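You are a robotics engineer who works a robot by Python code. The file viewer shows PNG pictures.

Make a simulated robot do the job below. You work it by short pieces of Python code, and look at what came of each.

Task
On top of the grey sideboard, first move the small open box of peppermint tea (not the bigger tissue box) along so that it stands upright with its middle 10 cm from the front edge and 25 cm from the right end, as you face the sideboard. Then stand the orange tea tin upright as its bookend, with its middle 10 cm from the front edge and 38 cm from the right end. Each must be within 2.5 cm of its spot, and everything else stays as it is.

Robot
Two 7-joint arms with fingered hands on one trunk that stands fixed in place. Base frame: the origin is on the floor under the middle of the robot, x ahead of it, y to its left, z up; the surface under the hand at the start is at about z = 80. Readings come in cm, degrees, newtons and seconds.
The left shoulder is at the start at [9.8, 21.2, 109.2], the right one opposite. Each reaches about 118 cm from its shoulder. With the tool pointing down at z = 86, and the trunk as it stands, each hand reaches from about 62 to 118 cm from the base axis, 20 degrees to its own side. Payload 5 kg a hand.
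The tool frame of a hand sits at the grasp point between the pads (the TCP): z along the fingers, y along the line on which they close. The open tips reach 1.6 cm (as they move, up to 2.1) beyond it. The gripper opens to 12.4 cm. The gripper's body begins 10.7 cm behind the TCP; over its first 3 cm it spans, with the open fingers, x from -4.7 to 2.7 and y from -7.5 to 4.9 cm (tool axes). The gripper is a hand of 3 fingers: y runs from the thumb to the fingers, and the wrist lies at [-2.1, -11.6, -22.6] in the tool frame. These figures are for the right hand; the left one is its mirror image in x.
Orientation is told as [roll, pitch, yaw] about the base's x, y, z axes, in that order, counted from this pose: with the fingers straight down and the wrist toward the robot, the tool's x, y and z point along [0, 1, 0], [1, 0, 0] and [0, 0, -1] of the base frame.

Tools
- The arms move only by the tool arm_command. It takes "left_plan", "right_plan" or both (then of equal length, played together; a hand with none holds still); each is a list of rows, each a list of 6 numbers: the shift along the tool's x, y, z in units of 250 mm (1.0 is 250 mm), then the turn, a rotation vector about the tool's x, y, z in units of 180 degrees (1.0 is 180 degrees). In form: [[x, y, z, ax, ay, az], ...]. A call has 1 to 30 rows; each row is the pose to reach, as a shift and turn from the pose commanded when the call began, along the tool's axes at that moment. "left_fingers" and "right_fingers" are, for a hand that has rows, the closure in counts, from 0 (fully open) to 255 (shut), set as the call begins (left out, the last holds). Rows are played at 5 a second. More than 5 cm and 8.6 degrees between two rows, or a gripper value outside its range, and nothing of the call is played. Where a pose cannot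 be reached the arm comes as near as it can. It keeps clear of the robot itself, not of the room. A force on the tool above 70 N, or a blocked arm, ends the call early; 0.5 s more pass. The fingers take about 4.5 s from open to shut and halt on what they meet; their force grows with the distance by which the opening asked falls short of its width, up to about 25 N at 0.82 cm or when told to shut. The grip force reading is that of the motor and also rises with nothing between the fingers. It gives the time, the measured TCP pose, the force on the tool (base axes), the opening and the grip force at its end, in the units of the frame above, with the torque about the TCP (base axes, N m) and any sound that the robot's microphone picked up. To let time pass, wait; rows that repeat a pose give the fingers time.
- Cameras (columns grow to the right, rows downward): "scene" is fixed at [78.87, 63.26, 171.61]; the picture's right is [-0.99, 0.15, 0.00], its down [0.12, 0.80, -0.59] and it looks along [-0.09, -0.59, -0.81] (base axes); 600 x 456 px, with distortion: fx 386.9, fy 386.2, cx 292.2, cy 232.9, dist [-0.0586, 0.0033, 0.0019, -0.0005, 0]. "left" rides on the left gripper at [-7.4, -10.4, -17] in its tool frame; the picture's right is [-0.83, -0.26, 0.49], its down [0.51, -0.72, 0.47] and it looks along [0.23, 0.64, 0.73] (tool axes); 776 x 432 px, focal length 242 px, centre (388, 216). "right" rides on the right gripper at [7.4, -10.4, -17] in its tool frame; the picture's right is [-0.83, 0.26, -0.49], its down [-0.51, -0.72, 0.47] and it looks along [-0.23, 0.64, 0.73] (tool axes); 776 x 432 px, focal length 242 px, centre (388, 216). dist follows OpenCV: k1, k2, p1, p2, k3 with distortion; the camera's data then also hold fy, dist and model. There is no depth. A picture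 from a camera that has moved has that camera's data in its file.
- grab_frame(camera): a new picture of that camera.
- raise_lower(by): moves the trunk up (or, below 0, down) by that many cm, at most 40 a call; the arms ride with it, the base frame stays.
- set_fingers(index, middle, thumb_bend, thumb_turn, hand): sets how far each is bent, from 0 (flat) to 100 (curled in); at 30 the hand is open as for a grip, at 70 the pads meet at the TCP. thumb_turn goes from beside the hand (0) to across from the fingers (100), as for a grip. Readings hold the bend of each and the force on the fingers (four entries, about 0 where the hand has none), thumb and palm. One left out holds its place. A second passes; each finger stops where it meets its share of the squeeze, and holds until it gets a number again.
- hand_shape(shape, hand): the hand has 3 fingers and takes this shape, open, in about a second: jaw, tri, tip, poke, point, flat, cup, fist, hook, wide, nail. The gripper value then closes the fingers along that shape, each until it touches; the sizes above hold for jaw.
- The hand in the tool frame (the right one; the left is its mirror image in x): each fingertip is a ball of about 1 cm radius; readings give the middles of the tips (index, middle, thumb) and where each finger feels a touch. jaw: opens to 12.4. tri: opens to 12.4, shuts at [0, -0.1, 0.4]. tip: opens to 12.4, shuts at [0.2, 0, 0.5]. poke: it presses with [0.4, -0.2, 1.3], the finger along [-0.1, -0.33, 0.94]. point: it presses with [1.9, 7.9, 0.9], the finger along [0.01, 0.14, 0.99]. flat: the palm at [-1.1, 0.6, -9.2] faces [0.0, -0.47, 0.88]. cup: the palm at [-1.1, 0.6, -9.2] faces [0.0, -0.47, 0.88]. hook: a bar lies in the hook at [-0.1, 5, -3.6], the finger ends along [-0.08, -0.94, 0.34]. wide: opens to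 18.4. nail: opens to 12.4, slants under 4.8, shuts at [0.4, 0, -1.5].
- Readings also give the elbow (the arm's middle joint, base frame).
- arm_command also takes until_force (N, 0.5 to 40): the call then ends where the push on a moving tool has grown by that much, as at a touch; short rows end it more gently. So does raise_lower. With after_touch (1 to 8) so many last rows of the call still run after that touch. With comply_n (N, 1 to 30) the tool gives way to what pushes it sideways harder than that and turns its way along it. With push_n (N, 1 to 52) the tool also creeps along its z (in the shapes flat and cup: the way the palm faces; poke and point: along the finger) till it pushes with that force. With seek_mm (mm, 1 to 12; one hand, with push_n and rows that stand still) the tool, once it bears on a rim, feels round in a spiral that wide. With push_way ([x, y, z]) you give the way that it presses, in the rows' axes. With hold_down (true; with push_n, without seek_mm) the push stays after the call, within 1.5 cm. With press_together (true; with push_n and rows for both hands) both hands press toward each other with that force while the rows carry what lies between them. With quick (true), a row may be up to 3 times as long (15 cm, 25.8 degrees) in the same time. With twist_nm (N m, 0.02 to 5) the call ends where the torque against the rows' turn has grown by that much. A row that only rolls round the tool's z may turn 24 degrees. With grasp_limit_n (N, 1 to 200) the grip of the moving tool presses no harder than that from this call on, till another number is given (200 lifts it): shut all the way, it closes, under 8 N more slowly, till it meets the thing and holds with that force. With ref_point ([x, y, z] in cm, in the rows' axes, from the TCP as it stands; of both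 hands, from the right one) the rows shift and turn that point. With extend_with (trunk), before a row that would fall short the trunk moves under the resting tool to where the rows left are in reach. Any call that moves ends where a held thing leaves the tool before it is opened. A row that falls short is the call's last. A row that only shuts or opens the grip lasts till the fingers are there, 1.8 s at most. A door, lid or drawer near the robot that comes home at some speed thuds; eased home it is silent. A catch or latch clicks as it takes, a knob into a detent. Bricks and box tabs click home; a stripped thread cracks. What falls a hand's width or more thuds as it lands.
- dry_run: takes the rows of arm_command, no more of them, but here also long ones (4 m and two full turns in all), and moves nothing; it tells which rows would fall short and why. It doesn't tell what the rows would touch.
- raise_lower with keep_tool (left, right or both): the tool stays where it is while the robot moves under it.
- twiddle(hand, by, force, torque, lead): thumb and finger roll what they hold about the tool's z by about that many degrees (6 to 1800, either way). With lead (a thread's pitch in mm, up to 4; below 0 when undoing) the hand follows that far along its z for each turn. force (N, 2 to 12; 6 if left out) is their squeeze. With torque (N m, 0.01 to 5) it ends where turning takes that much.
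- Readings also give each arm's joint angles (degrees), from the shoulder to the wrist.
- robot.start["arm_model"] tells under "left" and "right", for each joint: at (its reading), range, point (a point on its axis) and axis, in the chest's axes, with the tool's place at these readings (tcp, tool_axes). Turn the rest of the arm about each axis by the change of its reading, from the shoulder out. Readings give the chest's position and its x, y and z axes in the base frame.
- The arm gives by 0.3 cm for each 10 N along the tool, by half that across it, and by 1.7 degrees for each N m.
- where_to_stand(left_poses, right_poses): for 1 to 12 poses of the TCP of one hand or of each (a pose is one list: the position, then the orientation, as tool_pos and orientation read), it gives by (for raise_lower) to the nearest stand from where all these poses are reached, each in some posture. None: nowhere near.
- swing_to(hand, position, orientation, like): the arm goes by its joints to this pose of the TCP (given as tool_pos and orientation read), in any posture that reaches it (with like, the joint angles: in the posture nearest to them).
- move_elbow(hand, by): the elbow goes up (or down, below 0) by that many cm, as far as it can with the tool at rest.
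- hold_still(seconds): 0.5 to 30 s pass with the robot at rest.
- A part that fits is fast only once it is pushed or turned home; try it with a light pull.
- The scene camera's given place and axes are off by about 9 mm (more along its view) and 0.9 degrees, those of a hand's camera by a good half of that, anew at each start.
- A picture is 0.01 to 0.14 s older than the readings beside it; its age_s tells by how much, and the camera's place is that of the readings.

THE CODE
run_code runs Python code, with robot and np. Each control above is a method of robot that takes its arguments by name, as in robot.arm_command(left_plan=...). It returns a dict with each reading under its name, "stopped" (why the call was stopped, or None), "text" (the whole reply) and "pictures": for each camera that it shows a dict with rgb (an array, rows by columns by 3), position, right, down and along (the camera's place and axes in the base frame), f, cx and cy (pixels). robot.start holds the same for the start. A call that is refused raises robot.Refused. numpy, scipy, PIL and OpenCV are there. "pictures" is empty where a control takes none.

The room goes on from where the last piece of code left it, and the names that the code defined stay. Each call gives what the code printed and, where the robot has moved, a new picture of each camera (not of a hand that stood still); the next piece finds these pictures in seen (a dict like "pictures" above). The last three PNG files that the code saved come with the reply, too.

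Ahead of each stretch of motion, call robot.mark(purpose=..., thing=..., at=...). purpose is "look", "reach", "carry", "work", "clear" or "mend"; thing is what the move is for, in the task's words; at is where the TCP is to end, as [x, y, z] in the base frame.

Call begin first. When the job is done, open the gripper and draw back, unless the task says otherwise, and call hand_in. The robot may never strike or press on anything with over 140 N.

Request:
begin()

```text
The code runs in /workdir/runs/start0.
time: 0.0
left_tool_pos: [66.8, 15.72, 108.73]
left_orientation: [0.0, 0.1, 0.0]
left_force: [-0.8, 0.4, 0.2]
left_torque: [-0.03, -0.02, 0.0]
left_grip_width: 12.4
left_finger_force: 0.0
left_shape: jaw
left_bend: [30.0, 30.0, 30.0, 97.0]
left_finger forces: [0.0, 0.0, 0.0, 0.0, 0.0, 0.0]
left_fingertips: [[-0.9, 7.11, 0.39], [1.66, 7.11, 0.42], [0.01, -7.11, 0.2]]
left_joint angles: [112.7, 41.7, -41.8, 122.7, 63.1, -115.2, 59.3]
left_elbow: [46.87, 51.39, 103.41]
right_tool_pos: [59.99, -57.36, 102.8]
right_orientation: [0.0, 0.0, -0.1]
right_force: [0.3, -0.1, 0.8]
right_torque: [0.02, 0.05, 0.02]
right_grip_width: 12.39
right_finger_force: 0.1
right_shape: jaw
right_bend: [30.0, 30.0, 30.0, 97.0]
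right_finger forces: [0.1, 0.1, 0.0, 0.1, 0.1, 0.0]
right_fingertips: [[0.81, 7.16, 0.42], [-1.54, 7.12, 0.49], [-0.03, -7.17, 0.17]]
right_joint angles: [60.9, 115.9, -23.5, 113.2, 103.9, -48.2, 15.2]
right_elbow: [4.44, -64.84, 128.33]
trunk travel left (down, up): [-28.1, 28.2]
chest position: [8.22, 0.0, 110.44]
chest axes: [[0.8104, 0.0, -0.5858], [0.0, 1.0, 0.0], [0.5858, 0.0, 0.8104]]
at 0 s; pictures: scene, right, left
```

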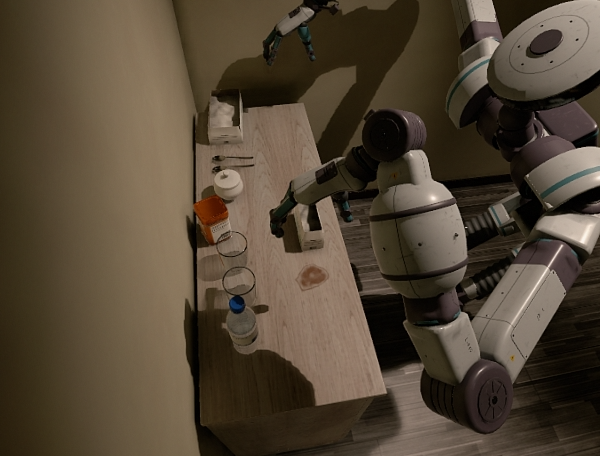

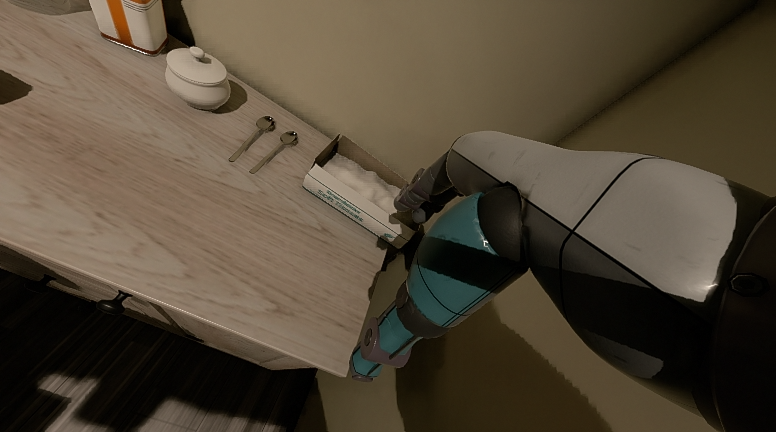

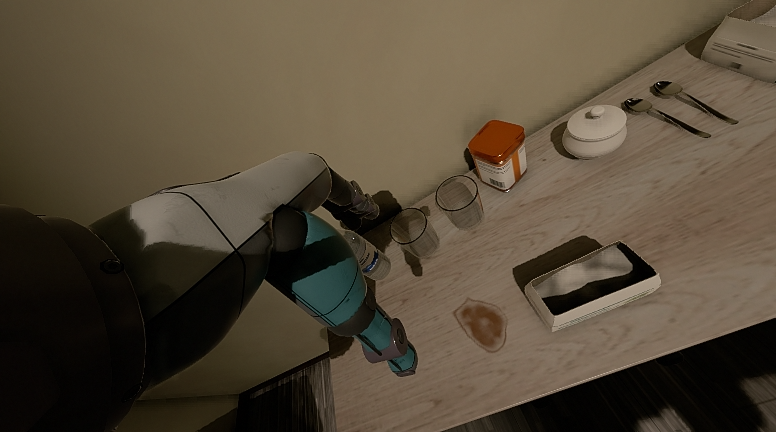

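```python
import cv2, json
from PIL import Image
S=robot.start
print(S.keys())
P0=S['pictures']
for k,p in P0.items():
    print(k,{a:(b if a!='rgb' else b.shape) for a,b in p.items()})
    Image.fromarray(p['rgb']).save(f'{k}0.png')
def crop(p,box,s=4,name='c.png',gain=1.5,grid=None):
    im=p['rgb'] if isinstance(p,dict) else p
    x0,y0,x1,y1=box
    c=im[y0:y1,x0:x1].astype(float)
    c=np.clip(255*(c/255*gain)**0.8,0,255).astype(np.uint8)
    c=cv2.resize(c,None,fx=s,fy=s,interpolation=cv2.INTER_CUBIC)
    if grid:
        for x in range((x0//grid+1)*grid,x1,grid):
            X=int((x-x0+0.5)*s); cv2.line(c,(X,0),(X,8),(255,255,0),1); cv2.putText(c,str(x),(X-10,20),0,0.35,(255,255,0))
        for y in range((y0//grid+1)*grid,y1,grid):
            Y=int((y-y0+0.5)*s); cv2.line(c,(0,Y),(8,Y),(255,255,0),1); cv2.putText(c,str(y),(10,Y+4),0,0.35,(255,255,0))
    Image.fromarray(c).save(name)
crop(P0['scene'],(170,70,410,456),3,'a.png',grid=20)
crop(P0['left'],(420,0,776,380),3,'b.png',grid=20)
crop(P0['right'],(0,0,440,400),3,'c.png',grid=20)
print(S['arm_model'])
```

```text
dict_keys(['stopped', 'text', 'time', 'left_tool_pos', 'left_orientation', 'left_force', 'left_torque', 'left_grip_width', 'left_finger_force', 'left_shape', 'left_bend', 'left_finger forces', 'left_fingertips', 'left_joint angles', 'left_elbow', 'right_tool_pos', 'right_orientation', 'right_force', 'right_torque', 'right_grip_width', 'right_finger_force', 'right_shape', 'right_bend', 'right_finger forces', 'right_fingertips', 'right_joint angles', 'right_elbow', 'trunk travel left (down, up)', 'chest position', 'chest axes', 'pictures', 'arm_model'])
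scene {'position': array([ 78.87,  63.26, 171.61]), 'right': array([-0.9888,  0.149 ,  0.    ]), 'down': array([ 0.12  ,  0.7964, -0.5928]), 'along': array([-0.0883, -0.5862, -0.8054]), 'f': 386.9, 'cx': 292.2, 'cy': 232.9, 'fy': 386.2, 'dist': array([-0.0586,  0.0033,  0.0019, -0.0005,  0.    ]), 'model': 'radial', 'age_s': 0.096, 'rgb': (456, 600, 3)}
right {'position': array([ 49.55, -49.98, 119.93]), 'right': array([ 0.2593, -0.8306,  0.4928]), 'down': array([-0.7227, -0.5054, -0.4714]), 'along': array([ 0.6406, -0.234 , -0.7313]), 'f': 241.6, 'cx': 388.0, 'cy': 216.0, 'age_s': 0.025, 'rgb': (432, 776, 3)}
left {'position': array([ 56.3 ,   8.5 , 125.62]), 'right': array([-0.2609, -0.8307, -0.4917]), 'down': array([-0.7216,  0.5062, -0.4724]), 'along': array([ 0.6414,  0.2315, -0.7314]), 'f': 241.6, 'cx': 388.0, 'cy': 216.0, 'age_s': 0.041, 'rgb': (432, 776, 3)}
{'left': {'at': [112.67, 41.65, -41.8, 122.68, 63.12, -115.17, 59.29], 'range': [[-66.0, 170.0], [-23.0, 147.0], [-147.0, 147.0], [2.0, 144.0], [-164.0, 164.0], [-115.0, 115.0], [-172.0, 172.0]], 'point': [[2.0, 12.79, 0.0], [2.0, 21.17, 0.0], [11.89, 30.71, 4.13], [35.42, 51.18, 16.86], [33.92, 41.23, 27.41], [25.82, 17.86, 44.44], [31.07, 17.86, 42.82]], 'axis': [[0.0, -1.0, 0.0], [-0.3854, 0.0, 0.9228], [-0.6895, -0.6646, -0.2879], [0.714, -0.557, -0.4242], [0.27, 0.7781, -0.5672], [-0.2534, -0.5109, -0.8215], [-0.9555, -0.0001, 0.2948]], 'slides': [False, False, False, False, False, False, False], 'tcp': [48.41, 15.73, 32.94], 'tool_axes': [[-0.0002, 1.0, -0.0002], [0.8105, 0.0002, 0.5857], [0.5857, -0.0001, -0.8105]]}, 'right': {'at': [60.85, 115.92, -23.55, 113.21, 103.88, -48.15, 15.16], 'range': [[-66.0, 170.0], [-23.0, 147.0], [-147.0, 147.0], [2.0, 144.0], [-164.0, 164.0], [-115.0, 115.0], [-172.0,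 172.0]], 'point': [[2.0, -12.8, 0.0], [2.0, -21.17, 0.0], [-3.48, -34.08, 3.05], [-13.53, -64.83, 12.43], [-1.72, -65.3, 20.96], [23.78, -59.48, 35.71], [29.04, -59.49, 34.09]], 'axis': [[0.0, -1.0, 0.0], [-0.4871, 0.0, -0.8734], [-0.3818, -0.8994, 0.2129], [-0.5255, 0.4007, 0.7505], [0.8492, 0.1939, 0.4911], [0.0762, -0.9654, 0.2493], [0.9558, -0.0005, -0.2942]], 'slides': [False, False, False, False, False, False, False], 'tcp': [46.39, -57.36, 24.23], 'tool_axes': [[0.0007, 1.0, 0.0008], [0.8101, -0.001, 0.5863], [0.5863, 0.0002, -0.8101]]}}
at 0 s; pictures: a.png, b.png, c.png
```

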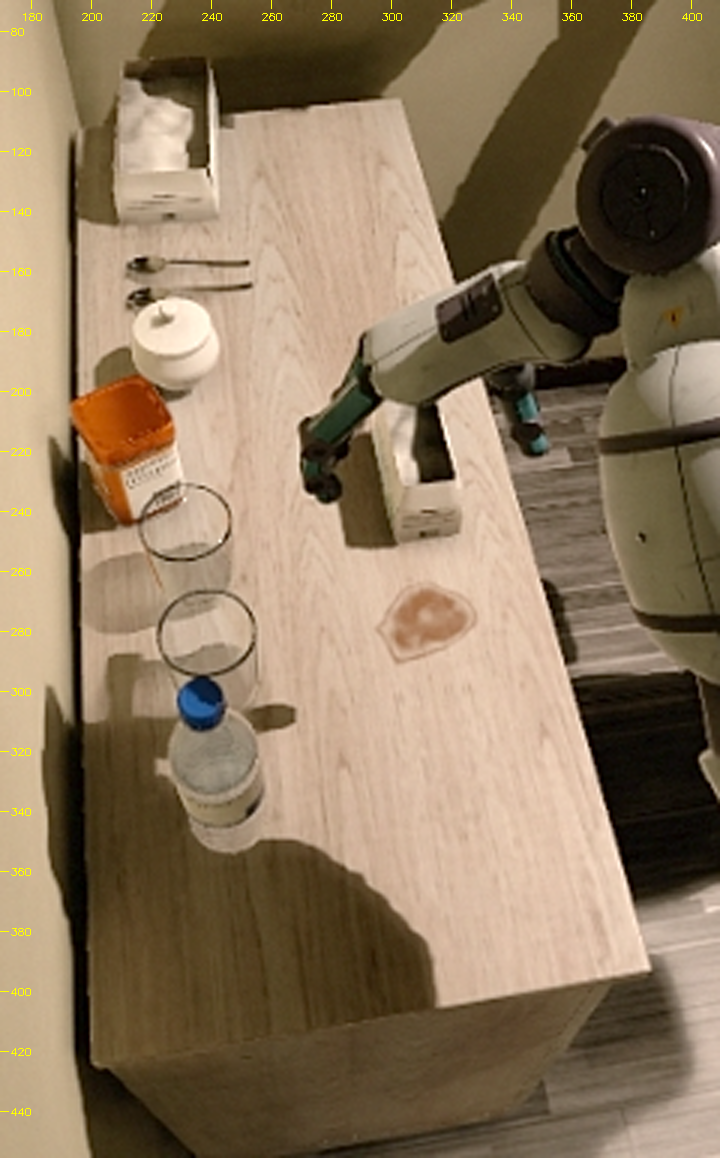

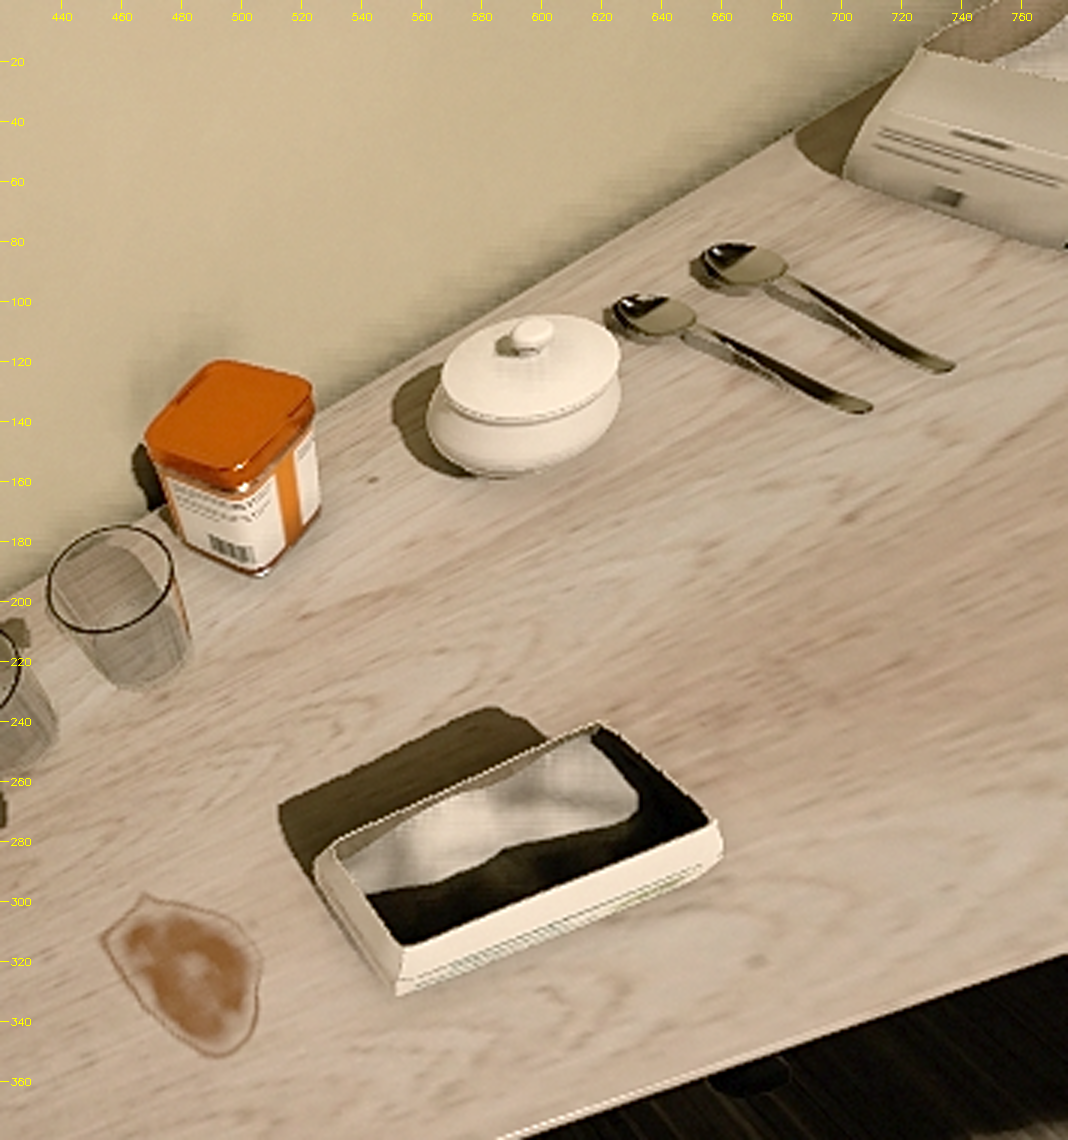

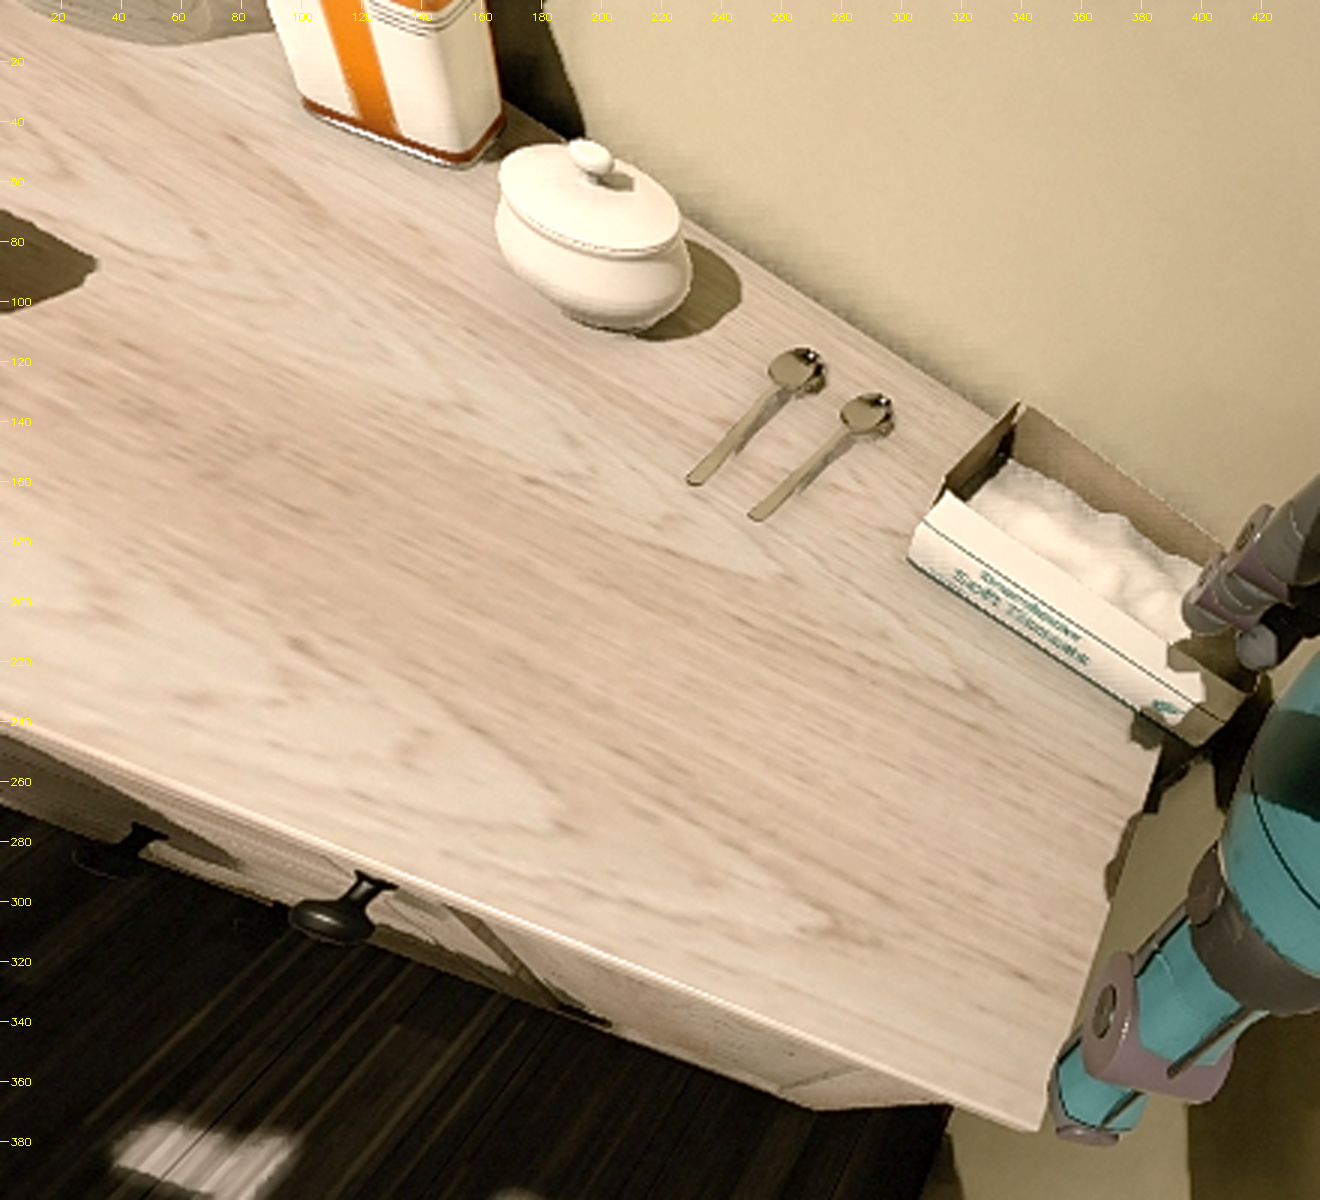

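```python
def ray(p,u,v):
    fy=p.get('fy',p['f'])
    if 'dist' in p:
        K=np.array([[p['f'],0,p['cx']],[0,fy,p['cy']],[0,0,1]])
        x,y=cv2.undistortPoints(np.array([[[u,v]]],float),K,np.array(p['dist']))[0,0]
    else:
        x,y=(u-p['cx'])/p['f'],(v-p['cy'])/fy
    d=x*np.array(p['right'])+y*np.array(p['down'])+np.array(p['along'])
    return np.array(p['position'],float),d/np.linalg.norm(d)
def onz(p,u,v,z=80):
    o,d=ray(p,u,v); return o+d*(z-o[2])/d[2]
def proj(p,X):
    X=np.atleast_2d(X)-np.array(p['position'])
    x=X@np.array(p['right']);y=X@np.array(p['down']);z=X@np.array(p['along'])
    x=x/z;y=y/z
    if 'dist' in p:
        k1,k2,p1,p2,k3=p['dist'];r2=x*x+y*y
        k=1+k1*r2+k2*r2*r2
        x,y=x*k+2*p1*x*y+p2*(r2+2*x*x),y*k+p1*(r2+2*y*y)+2*p2*x*y
    return np.stack([x*p['f']+p['cx'],y*p.get('fy',p['f'])+p['cy']],1)
def tri(obs):
    A=np.zeros((3,3));b=np.zeros(3);rs=[]
    for p,u,v in obs:
        o,d=ray(p,u,v);M=np.eye(3)-np.outer(d,d);A+=M;b+=M@o;rs.append((o,M))
    X=np.linalg.solve(A,b)
    return X.round(2),[round(float(np.linalg.norm(M@(X-o))),2) for o,M in rs]
np.set_printoptions(precision=2,suppress=True)
sc,L,R=P0['scene'],P0['left'],P0['right']
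print('FR corner',tri([(sc,303,102.5),(R,346,376.5)]), onz(sc,303,102.5),onz(R,346,376.5))
print('FL',onz(sc,386,392.5),'BL',onz(sc,200,424),'BR',onz(sc,196,113))
print('front edge R',onz(R,0,238),onz(R,200,319), 'L',onz(L,590,379),onz(L,775,317))
print('right end R',onz(R,385,250),onz(R,365,315))
print('spoon tips',tri([(sc,252.5,157),(L,737,122),(R,251,172)]),tri([(sc,253,165),(L,709.5,135.5),(R,230.5,160)]))
print('sugar knob',tri([(sc,225,171.5),(L,597,110),(R,196.5,51)]))
def ortho(p,z,xr,yr,s=10,name=None):
    xs=np.arange(xr[1],xr[0],-1/s);ys=np.arange(yr[1],yr[0],-1/s)
    X,Y=np.meshgrid(xs,ys,indexing='ij')
    uv=proj(p,np.stack([X.ravel(),Y.ravel(),np.full(X.size,z)],1)).reshape(*X.shape,2).astype(np.float32)
    im=cv2.remap(p['rgb'],uv[...,0],uv[...,1],cv2.INTER_CUBIC)
    im=np.clip(255*(im/255*1.5)**0.8,0,255).astype(np.uint8)
    for x in range(int(np.ceil(xr[0]/5))*5,int(xr[1])+1,5):
        r=int((xr[1]-x)*s);cv2.putText(im,str(x),(0,r+4),0,0.35,(255,255,0))
        for y in range(int(np.ceil(yr[0]/5))*5,int(yr[1])+1,5):
            c=int((yr[1]-y)*s);cv2.circle(im,(c,r),1,(0,255,255),-1)
    for y in range(int(np.ceil(yr[0]/5))*5,int(yr[1])+1,5):
        c=int((yr[1]-y)*s);cv2.putText(im,str(y),(c-8,10),0,0.35,(255,255,0))
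    if name: Image.fromarray(im).save(name)
    return im
for k,n in zip(P0,'abc'): ortho(P0[k],80,(45,115),(-65,55),10,n+'.png')
```

```text
FR corner (array([ 54.39, -65.21,  80.38]), [0.85, 0.85]) [ 55.03 -66.27  80.  ] [ 53.63 -65.01  80.  ]
FL [54.43 44.4  80.  ] BL [96.41 44.79 80.  ] BR [ 96.97 -65.99  80.  ]
front edge R [ 53.59 -23.1   80.  ] [ 53.52 -44.01  80.  ] L [54.32  4.71 80.  ] [ 54.22 -15.09  80.  ]
right end R [ 76.16 -64.63  80.  ] [ 62.69 -64.86  80.  ]
spoon tips (array([ 76.96, -35.76,  79.78]), [1.57, 1.37, 0.25]) (array([ 77.05, -31.97,  79.78]), [1.5, 1.27, 0.28])
sugar knob (array([ 85.65, -20.37,  89.13]), [1.64, 1.4, 0.27])
at 0 s; pictures: a.png, b.png, c.png
```

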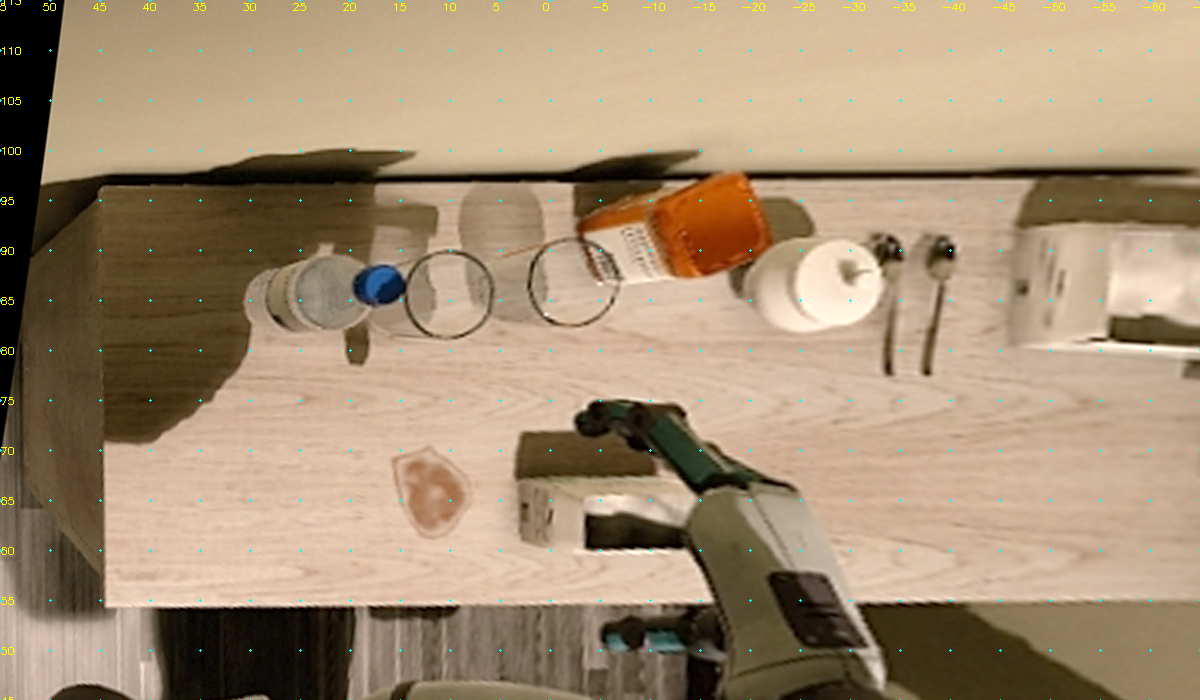

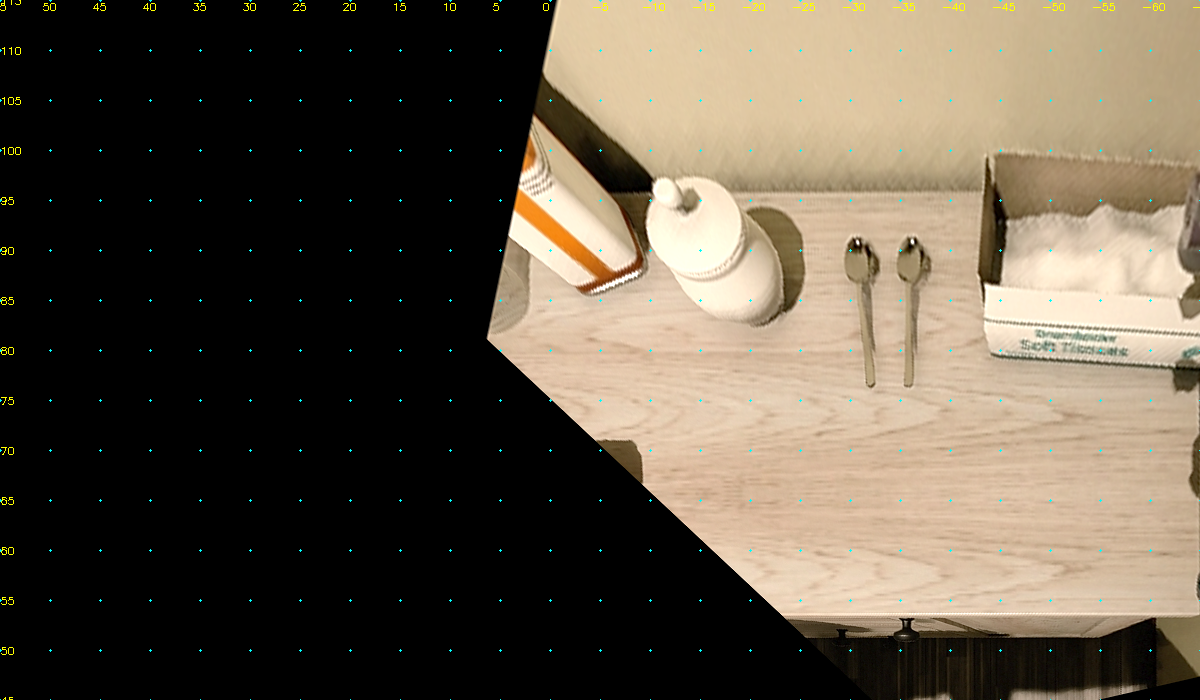

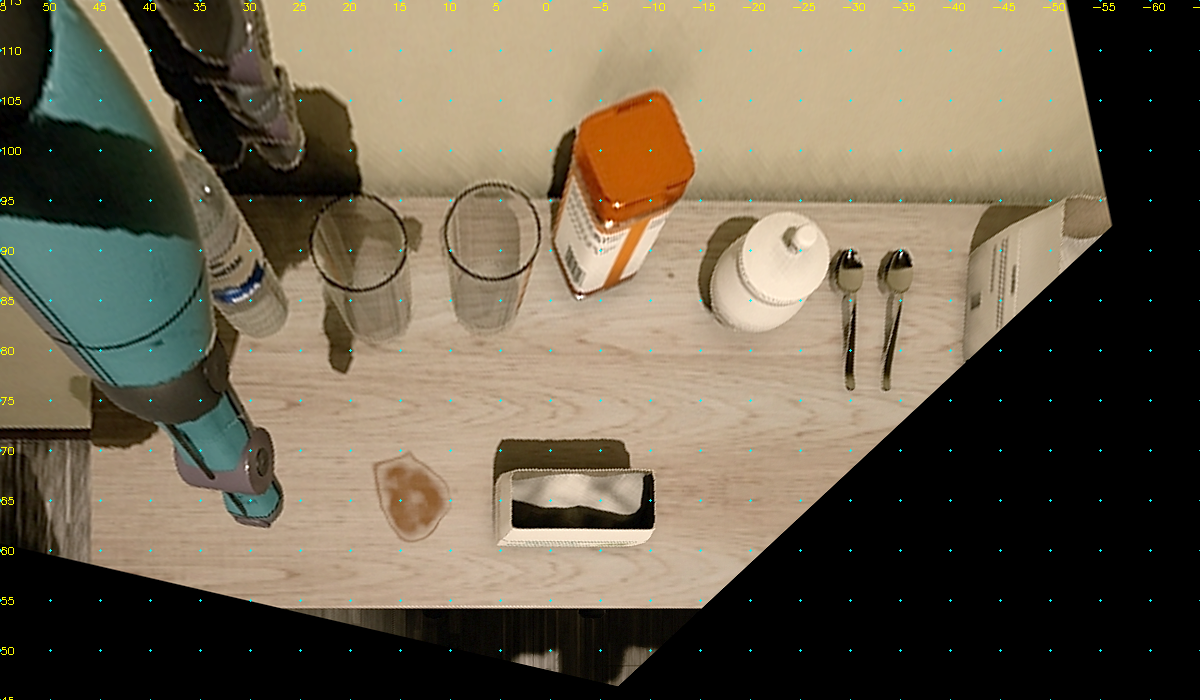

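```python
crop(L,(455,110,545,200),10,'a.png',grid=10,gain=1.3)
crop(L,(505,225,675,340),7,'b.png',grid=10,gain=1.2)
crop(sc,(185,160,345,300),7,'c.png',grid=10,gain=1.3)
```

```text
at 0 s; pictures: a.png, b.png, c.png
```

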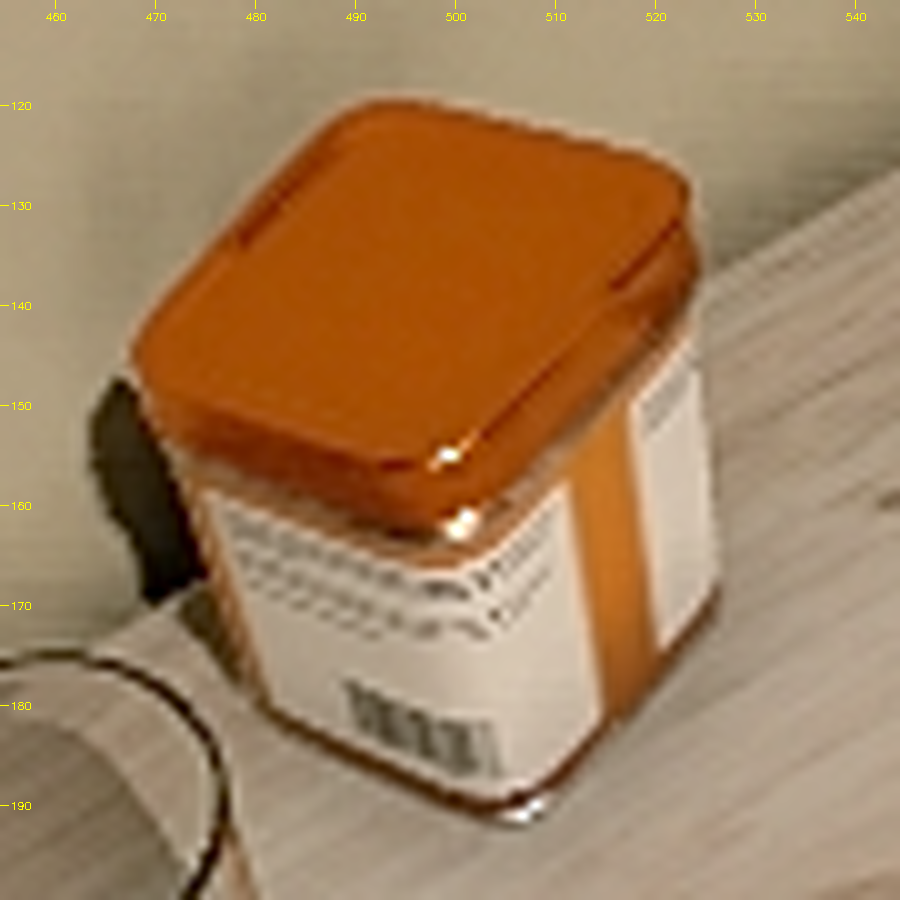

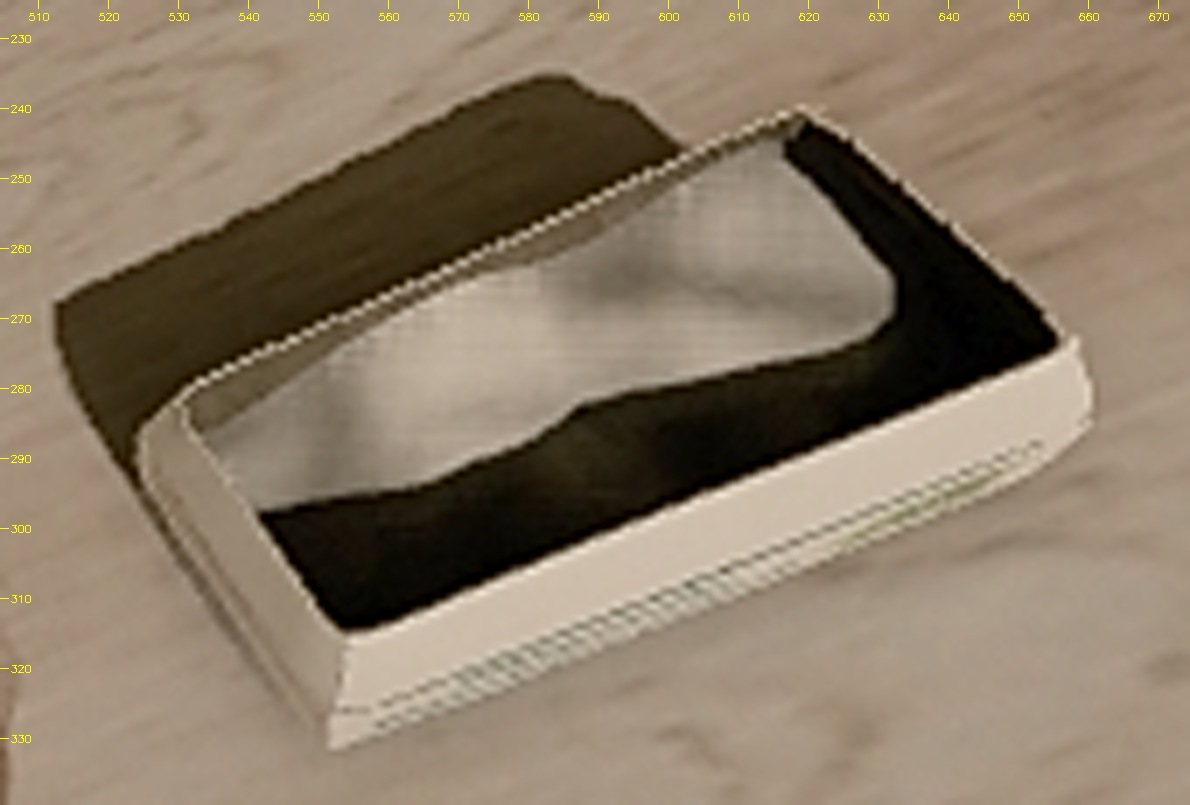

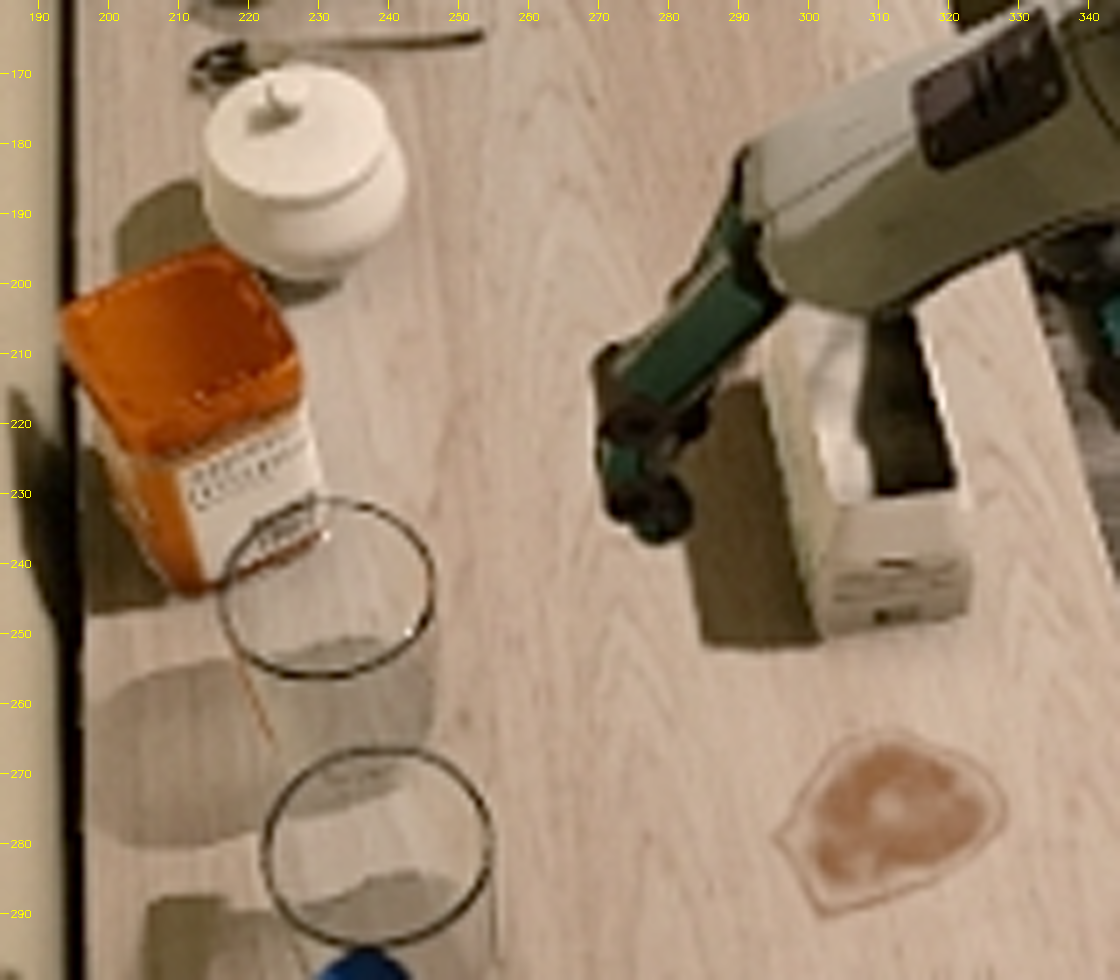

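```python
from scipy.optimize import least_squares
from scipy.spatial.transform import Rotation as Rot
from scipy.ndimage import map_coordinates
def adj(p,c):
    q=dict(p);M=np.stack([p['right'],p['down'],p['along']],1)
    q['position']=np.array(p['position'])+M@c[:3]
    M2=M@Rot.from_rotvec(np.radians(c[3:])).as_matrix()
    q['right'],q['down'],q['along']=M2.T
    return q
def edgepts(p,A,B,n=8,w=6):
    g=p['rgb'].astype(float).mean(2);out=[]
    for t in np.linspace(0,1,n):
        X=np.array(A)*(1-t)+np.array(B)*t
        a,b=proj(p,[X,X+(np.array(B)-np.array(A))*0.01]);d=(b-a)/np.linalg.norm(b-a);nn=np.array([-d[1],d[0]])
        s=np.arange(-w,w+.01,.25)
        prof=np.mean([map_coordinates(g,[(a[1]+k*d[1]+s*nn[1]),(a[0]+k*d[0]+s*nn[0])],order=1,mode='nearest') for k in range(-3,4)],0)
        gr=np.abs(np.convolve(np.gradient(prof),np.hanning(7),'same'));i=gr.argmax()
        out.append(a+s[i]*nn)
    return np.array(out)
E={('scene','F'):edgepts(sc,[54.4,43,80],[54.7,-10,80]),
   ('scene','R'):edgepts(sc,[56,-66.2,80],[63,-66.2,80],3,3),
   ('scene','L'):edgepts(sc,[55.5,44.4,80],[69,44.5,80],4,4),
   ('scene','B'):edgepts(sc,[96.7,-14,80],[96.9,-45,80],4,2),
   ('left','F'):edgepts(L,[54.3,24,80],[54.2,-13,80]),
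   ('left','B'):edgepts(L,[94.8,-14,80],[94.5,-42,80],4,3),
   ('right','B'):edgepts(R,[95.8,-22,80],[95.9,-42,80],4,3),
   ('right','R'):edgepts(R,[63,-64.8,80],[74,-64.6,80],4,3),
   ('right','F'):edgepts(R,[53.5,-25,80],[53.6,-64,80],8,4)}
for k,v in E.items(): print(k,np.array([onz(P0[k[0]],*u)[:2] for u in v]).T)
crop(R,(210,100,420,260),6,'a.png',grid=10,gain=1.3)
crop(L,(580,0,776,150),6,'b.png',grid=10,gain=1.3)
crop(sc,(185,0,345,180),6,'c.png',grid=10,gain=1.3)
```

```text
('scene', 'F') [[ 54.35  54.32  54.36  54.4   54.44  54.55  54.66  54.71]
 [ 42.99  35.41  27.84  20.26  12.69   5.13  -2.43 -10.  ]]
('scene', 'R') [[ 55.97  59.49  62.98]
 [-66.53 -66.36 -66.53]]
('scene', 'L') [[55.52 60.01 64.51 69.01]
 [44.51 44.54 44.63 44.66]]
('scene', 'B') [[ 97.    97.    97.08  97.07]
 [-14.04 -24.37 -34.7  -45.03]]
('left', 'F') [[ 54.21  54.2   54.22  54.21  54.22  54.2   54.21  54.22]
 [ 24.    18.72  13.44   8.16   2.87  -2.42  -7.71 -13.01]]
('left', 'B') [[ 94.96  94.85  94.74  94.64]
 [-14.04 -23.39 -32.73 -42.08]]
('right', 'B') [[ 95.8   95.84  95.87  95.9 ]
 [-22.   -28.66 -35.33 -42.  ]]
('right', 'R') [[ 63.01  66.7   70.26  74.07]
 [-64.9  -64.93 -64.27 -64.93]]
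('right', 'F') [[ 53.48  53.47  53.26  53.75  53.77  53.52  53.53  53.33]
 [-25.01 -30.6  -36.26 -41.64 -47.23 -52.87 -58.43 -63.99]]
at 0 s; pictures: a.png, b.png, c.png
```

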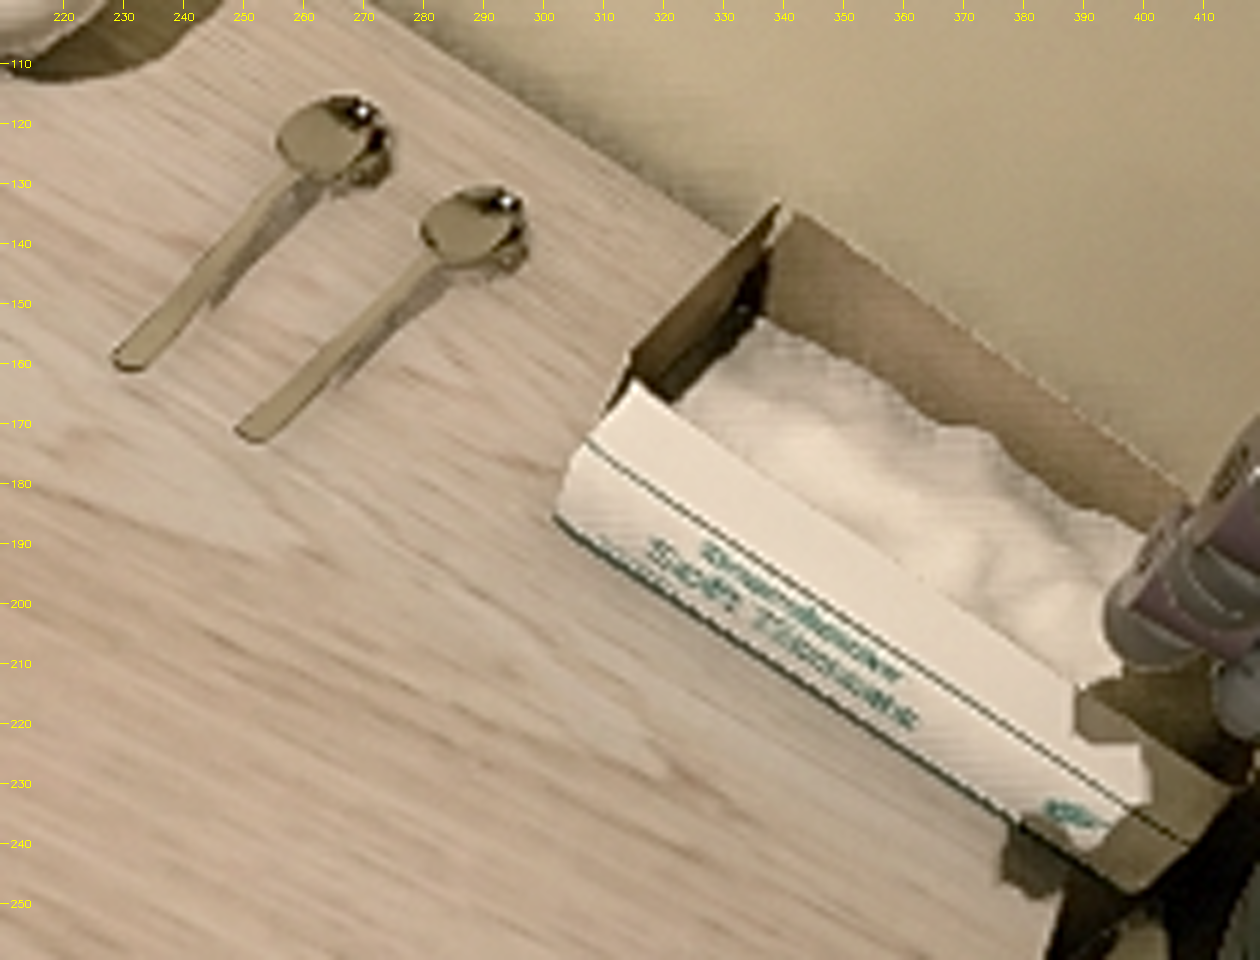

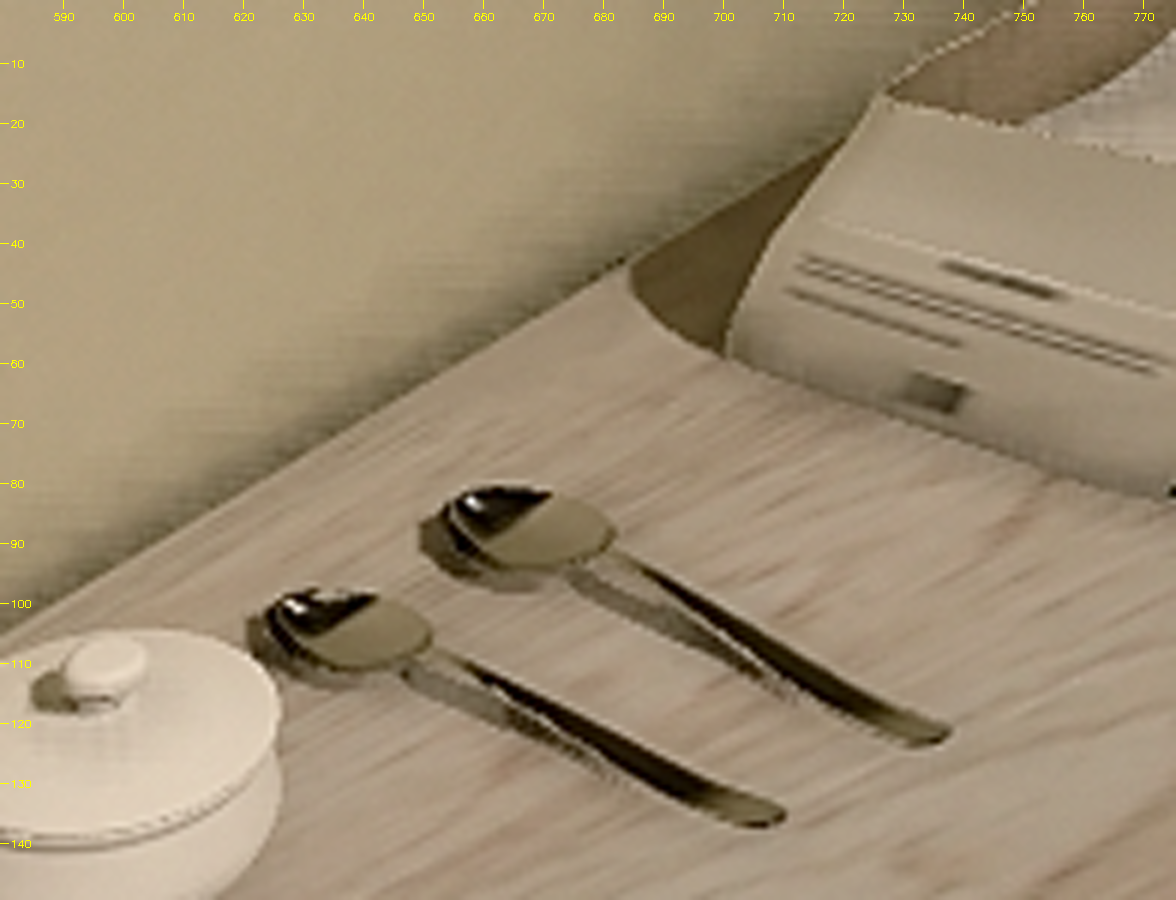

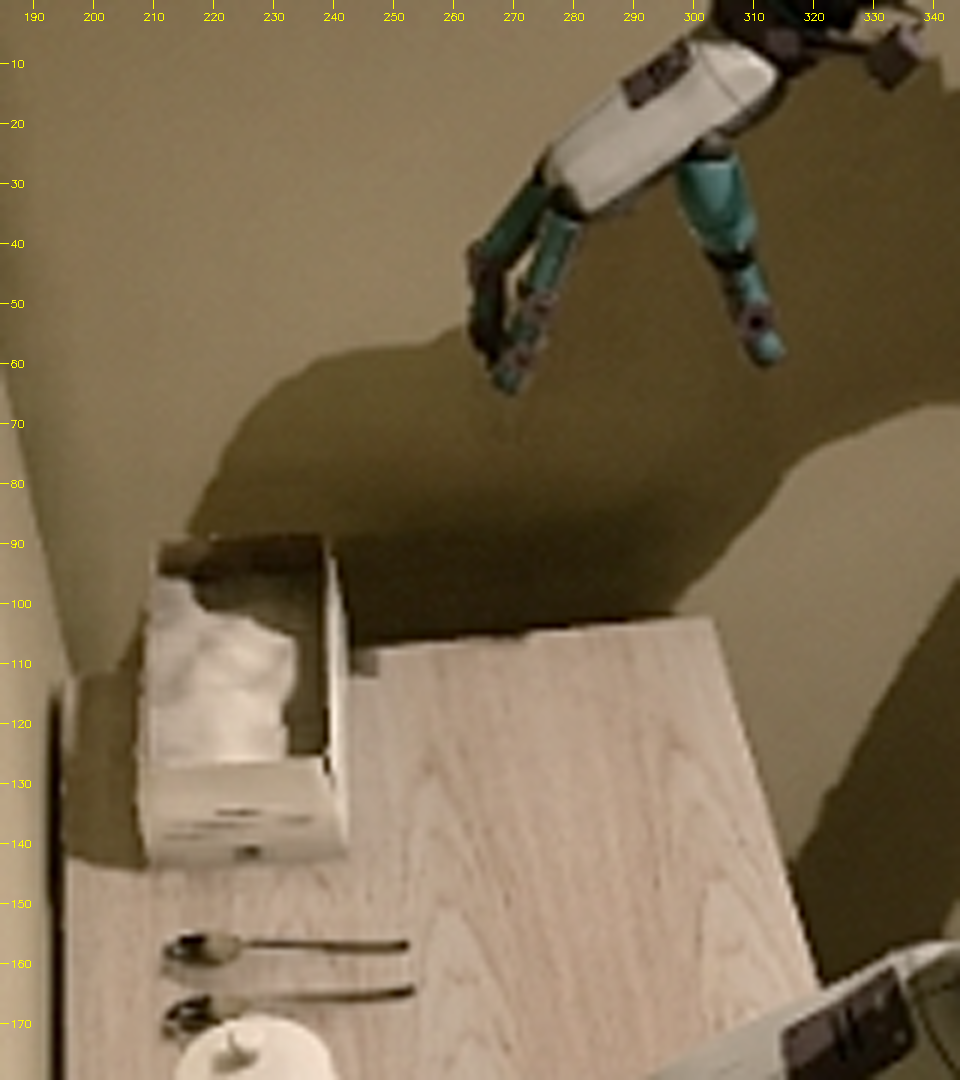

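```python
B0=np.array([[0,1,0],[1,0,0],[0,0,-1.]]).T
def Rm(o): return Rot.from_euler('xyz',o,degrees=True).as_matrix()@B0
def eul(M): return Rot.from_matrix(M@B0.T).as_euler('xyz',degrees=True)
def tips(r,h): return np.array(r[h+'_tool_pos'])+np.array(r[h+'_fingertips'])@Rm(r[h+'_orientation']).T
V={'s0':('scene',sc),'l0':('left',L),'r0':('right',R)}
PTS={'st1':([('s0',295,279),('l0',468,297.5)],0),
 'st2':([('s0',302.5,290.3),('l0',453,312.5)],0),
 'sp1':([('s0',252.5,157),('l0',736.5,122.7),('r0',250.3,172.6)],0.2),
 'sp2':([('s0',253.5,164.7),('l0',709.3,136.3),('r0',229.8,160.6)],0.2),
 'knob':([('s0',225.7,172.5),('l0',597,110),('r0',196.5,52)],None),
 'bxBL':([('s0',303.5,231.5),('l0',529.8,282)],None),
 'bxFL':([('s0',321.3,229.7),('l0',553.8,315.3)],None),
 'tisBL':([('s0',210,127),('l0',726,15.3),('r0',339.5,133)],None),
 'tisFL':([('s0',238.5,125.5),('r0',314.5,158.5)],None),
 'tisbar':([('s0',226,141.3),('l0',735,65)],None),
 'tismark':([('s0',224,134.8),('l0',746.5,46)],None),
 'tinbar':([('s0',225.3,234),('l0',496.3,182.3)],None),
 'shad':([('s0',284.7,251.7),('l0',512,268)],0),
}
KNOWN=[('s0',tips(S,'right')[2],311.8,57.3),('s0',tips(S,'right')[0],269.3,62),('s0',tips(S,'left')[1],279,232.8),('s0',tips(S,'left')[2],347.3,216)]
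for v,X,u,w in KNOWN: print(proj(V[v][1],X),u,w)
EDG=[({'scene':'s0','left':'l0','right':'r0'}[k[0]],k[1],v) for k,v in E.items()]
EDG+=[('r0','R',np.array([[346,376.5]])),('s0','F',np.array([[303,102.5],[318,154.5]]))]
def ba():
    names=list(PTS)
    x0=np.concatenate([np.zeros(18),[80,54,-65,45,96,0]]+[tri([(V[v][1],a,b) for v,a,b in PTS[n][0]])[0] for n in names])
    def f(x,show=False):
        C={'scene':x[:6],'left':x[6:12],'right':x[12:18]};z,fx,ry,ly,bx,yaw=x[18:24]
        W={v:adj(p,C[c]) for v,(c,p) in V.items()}
        r=[x[:6]/np.array([.5,.5,.9,.55,.55,.55]),x[6:12]/.32,x[12:18]/.32,[(z-80)/1.0,yaw/3]]
        for i,n in enumerate(names):
            X=x[24+3*i:27+3*i];rr=[]
            for v,a,b in PTS[n][0]: rr.append((proj(W[v],X)[0]-[a,b])/0.7)
            r+=rr
            if PTS[n][1] is not None: r.append([(X[2]-z-PTS[n][1])/0.1])
            if show: print(n,X,np.array(rr).ravel())
        for v,X,a,b in KNOWN:
            r.append((proj(W[v],X)[0]-[a,b])/1.0)
            if show: print('known',r[-1])
        c,s=np.cos(np.radians(yaw)),np.sin(np.radians(yaw))
        for v,e,us in EDG:
            Q=np.array([onz(W[v],*u,z) for u in us])-[64,-40,0];qx=c*Q[:,0]+s*Q[:,1]+64;qy=-s*Q[:,0]+c*Q[:,1]-40
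            r.append({'F':qx-fx,'B':qx-bx,'R':qy-ry,'L':qy-ly}[e]/0.2)
            if show: print(v,e,r[-1])
        return np.concatenate(r)
    sol=least_squares(f,x0,loss='soft_l1',f_scale=2);x=sol.x
    sd=np.sqrt(np.diag(np.linalg.inv(sol.jac.T@sol.jac)))
    f(x,True);print(x[:18].reshape(3,6));print('z,front,right,left,back,yaw',x[18:24],sd[18:24])
    return {'scene':x[:6],'left':x[6:12],'right':x[12:18]},x[18:24]
C,T=ba()
```

```text
[[315.25  60.34]] 311.8 57.3
[[273.32  65.62]] 269.3 62
[[282.66 234.86]] 279 232.8
[[349.32 219.63]] 347.3 216
st1 [69.73 12.95 80.05] [-0.17  0.12  0.09  0.08]
st2 [68.43 16.6  80.06] [-0.74  0.15  0.2   0.42]
sp1 [ 76.26 -35.85  80.26] [ 0.53  0.14 -0.16 -0.07  0.16  0.15]
sp2 [ 76.3  -32.17  80.26] [ 0.45 -0.2  -0.29 -0.12  0.04  0.37]
knob [ 85.1  -20.71  89.1 ] [ 0.25  0.36  0.12  0.1   0.23 -0.24]
bxBL [65.81  3.51 87.99] [ 0.78  0.43  0.05 -0.43]
bxFL [61.08  3.5  87.93] [ 0.09  0.04  0.01 -0.04]
tisBL [ 89.77 -44.68  87.59] [-1.74  0.68  0.43 -0.07 -0.55  0.04]
tisFL [ 79.98 -44.07  87.87] [-0.9  -0.72 -0.47  0.3 ]
tisbar [ 84.79 -43.84  81.42] [ 0.08  0.59  0.04 -0.2 ]
tismark [ 85.13 -44.46  84.05] [-0.01 -0.1  -0.01  0.03]
tinbar [87.12 -3.11 82.52] [-0.14 -0.17 -0.02  0.16]
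shad [71.12  3.72 80.03] [ 0.04 -0.44 -0.2   0.07]
known [-0.24 -0.12]
known [0.16 0.44]
known [ 0.53 -0.86]
known [-0.89  0.49]
s0 F [ 0.13 -0.2  -0.25 -0.29 -0.33 -0.01  0.34  0.32]
s0 R [-0.2   0.61 -0.2 ]
s0 L [-0.16 -0.14  0.14  0.16]
s0 B [ 0.61  0.19  0.15 -0.32]
l0 F [0.13 0.07 0.13 0.05 0.1  0.03 0.06 0.08]
l0 B [-0.19 -0.14 -0.09 -0.04]
r0 B [-0.15 -0.07 -0.    0.07]
r0 R [-0.25 -0.44  2.81 -0.45]
r0 F [-0.27 -0.34 -1.38  1.01  1.1  -0.18 -0.14 -1.14]
r0 R [-0.76]
s0 F [0.22 0.63]
[[-0.11  0.27  0.39 -0.24  0.54  0.18]
 [ 0.14 -0.3  -0.9   0.38  0.5  -0.55]
 [-0.3  -0.08  0.57  0.05 -0.02  0.13]]
z,front,right,left,back,yaw [ 80.04  53.89 -64.41  45.25  95.7   -0.03] [0.3  0.21 0.43 0.34 0.28 0.18]
at 0 s; pictures: none, as the robot has not moved
```

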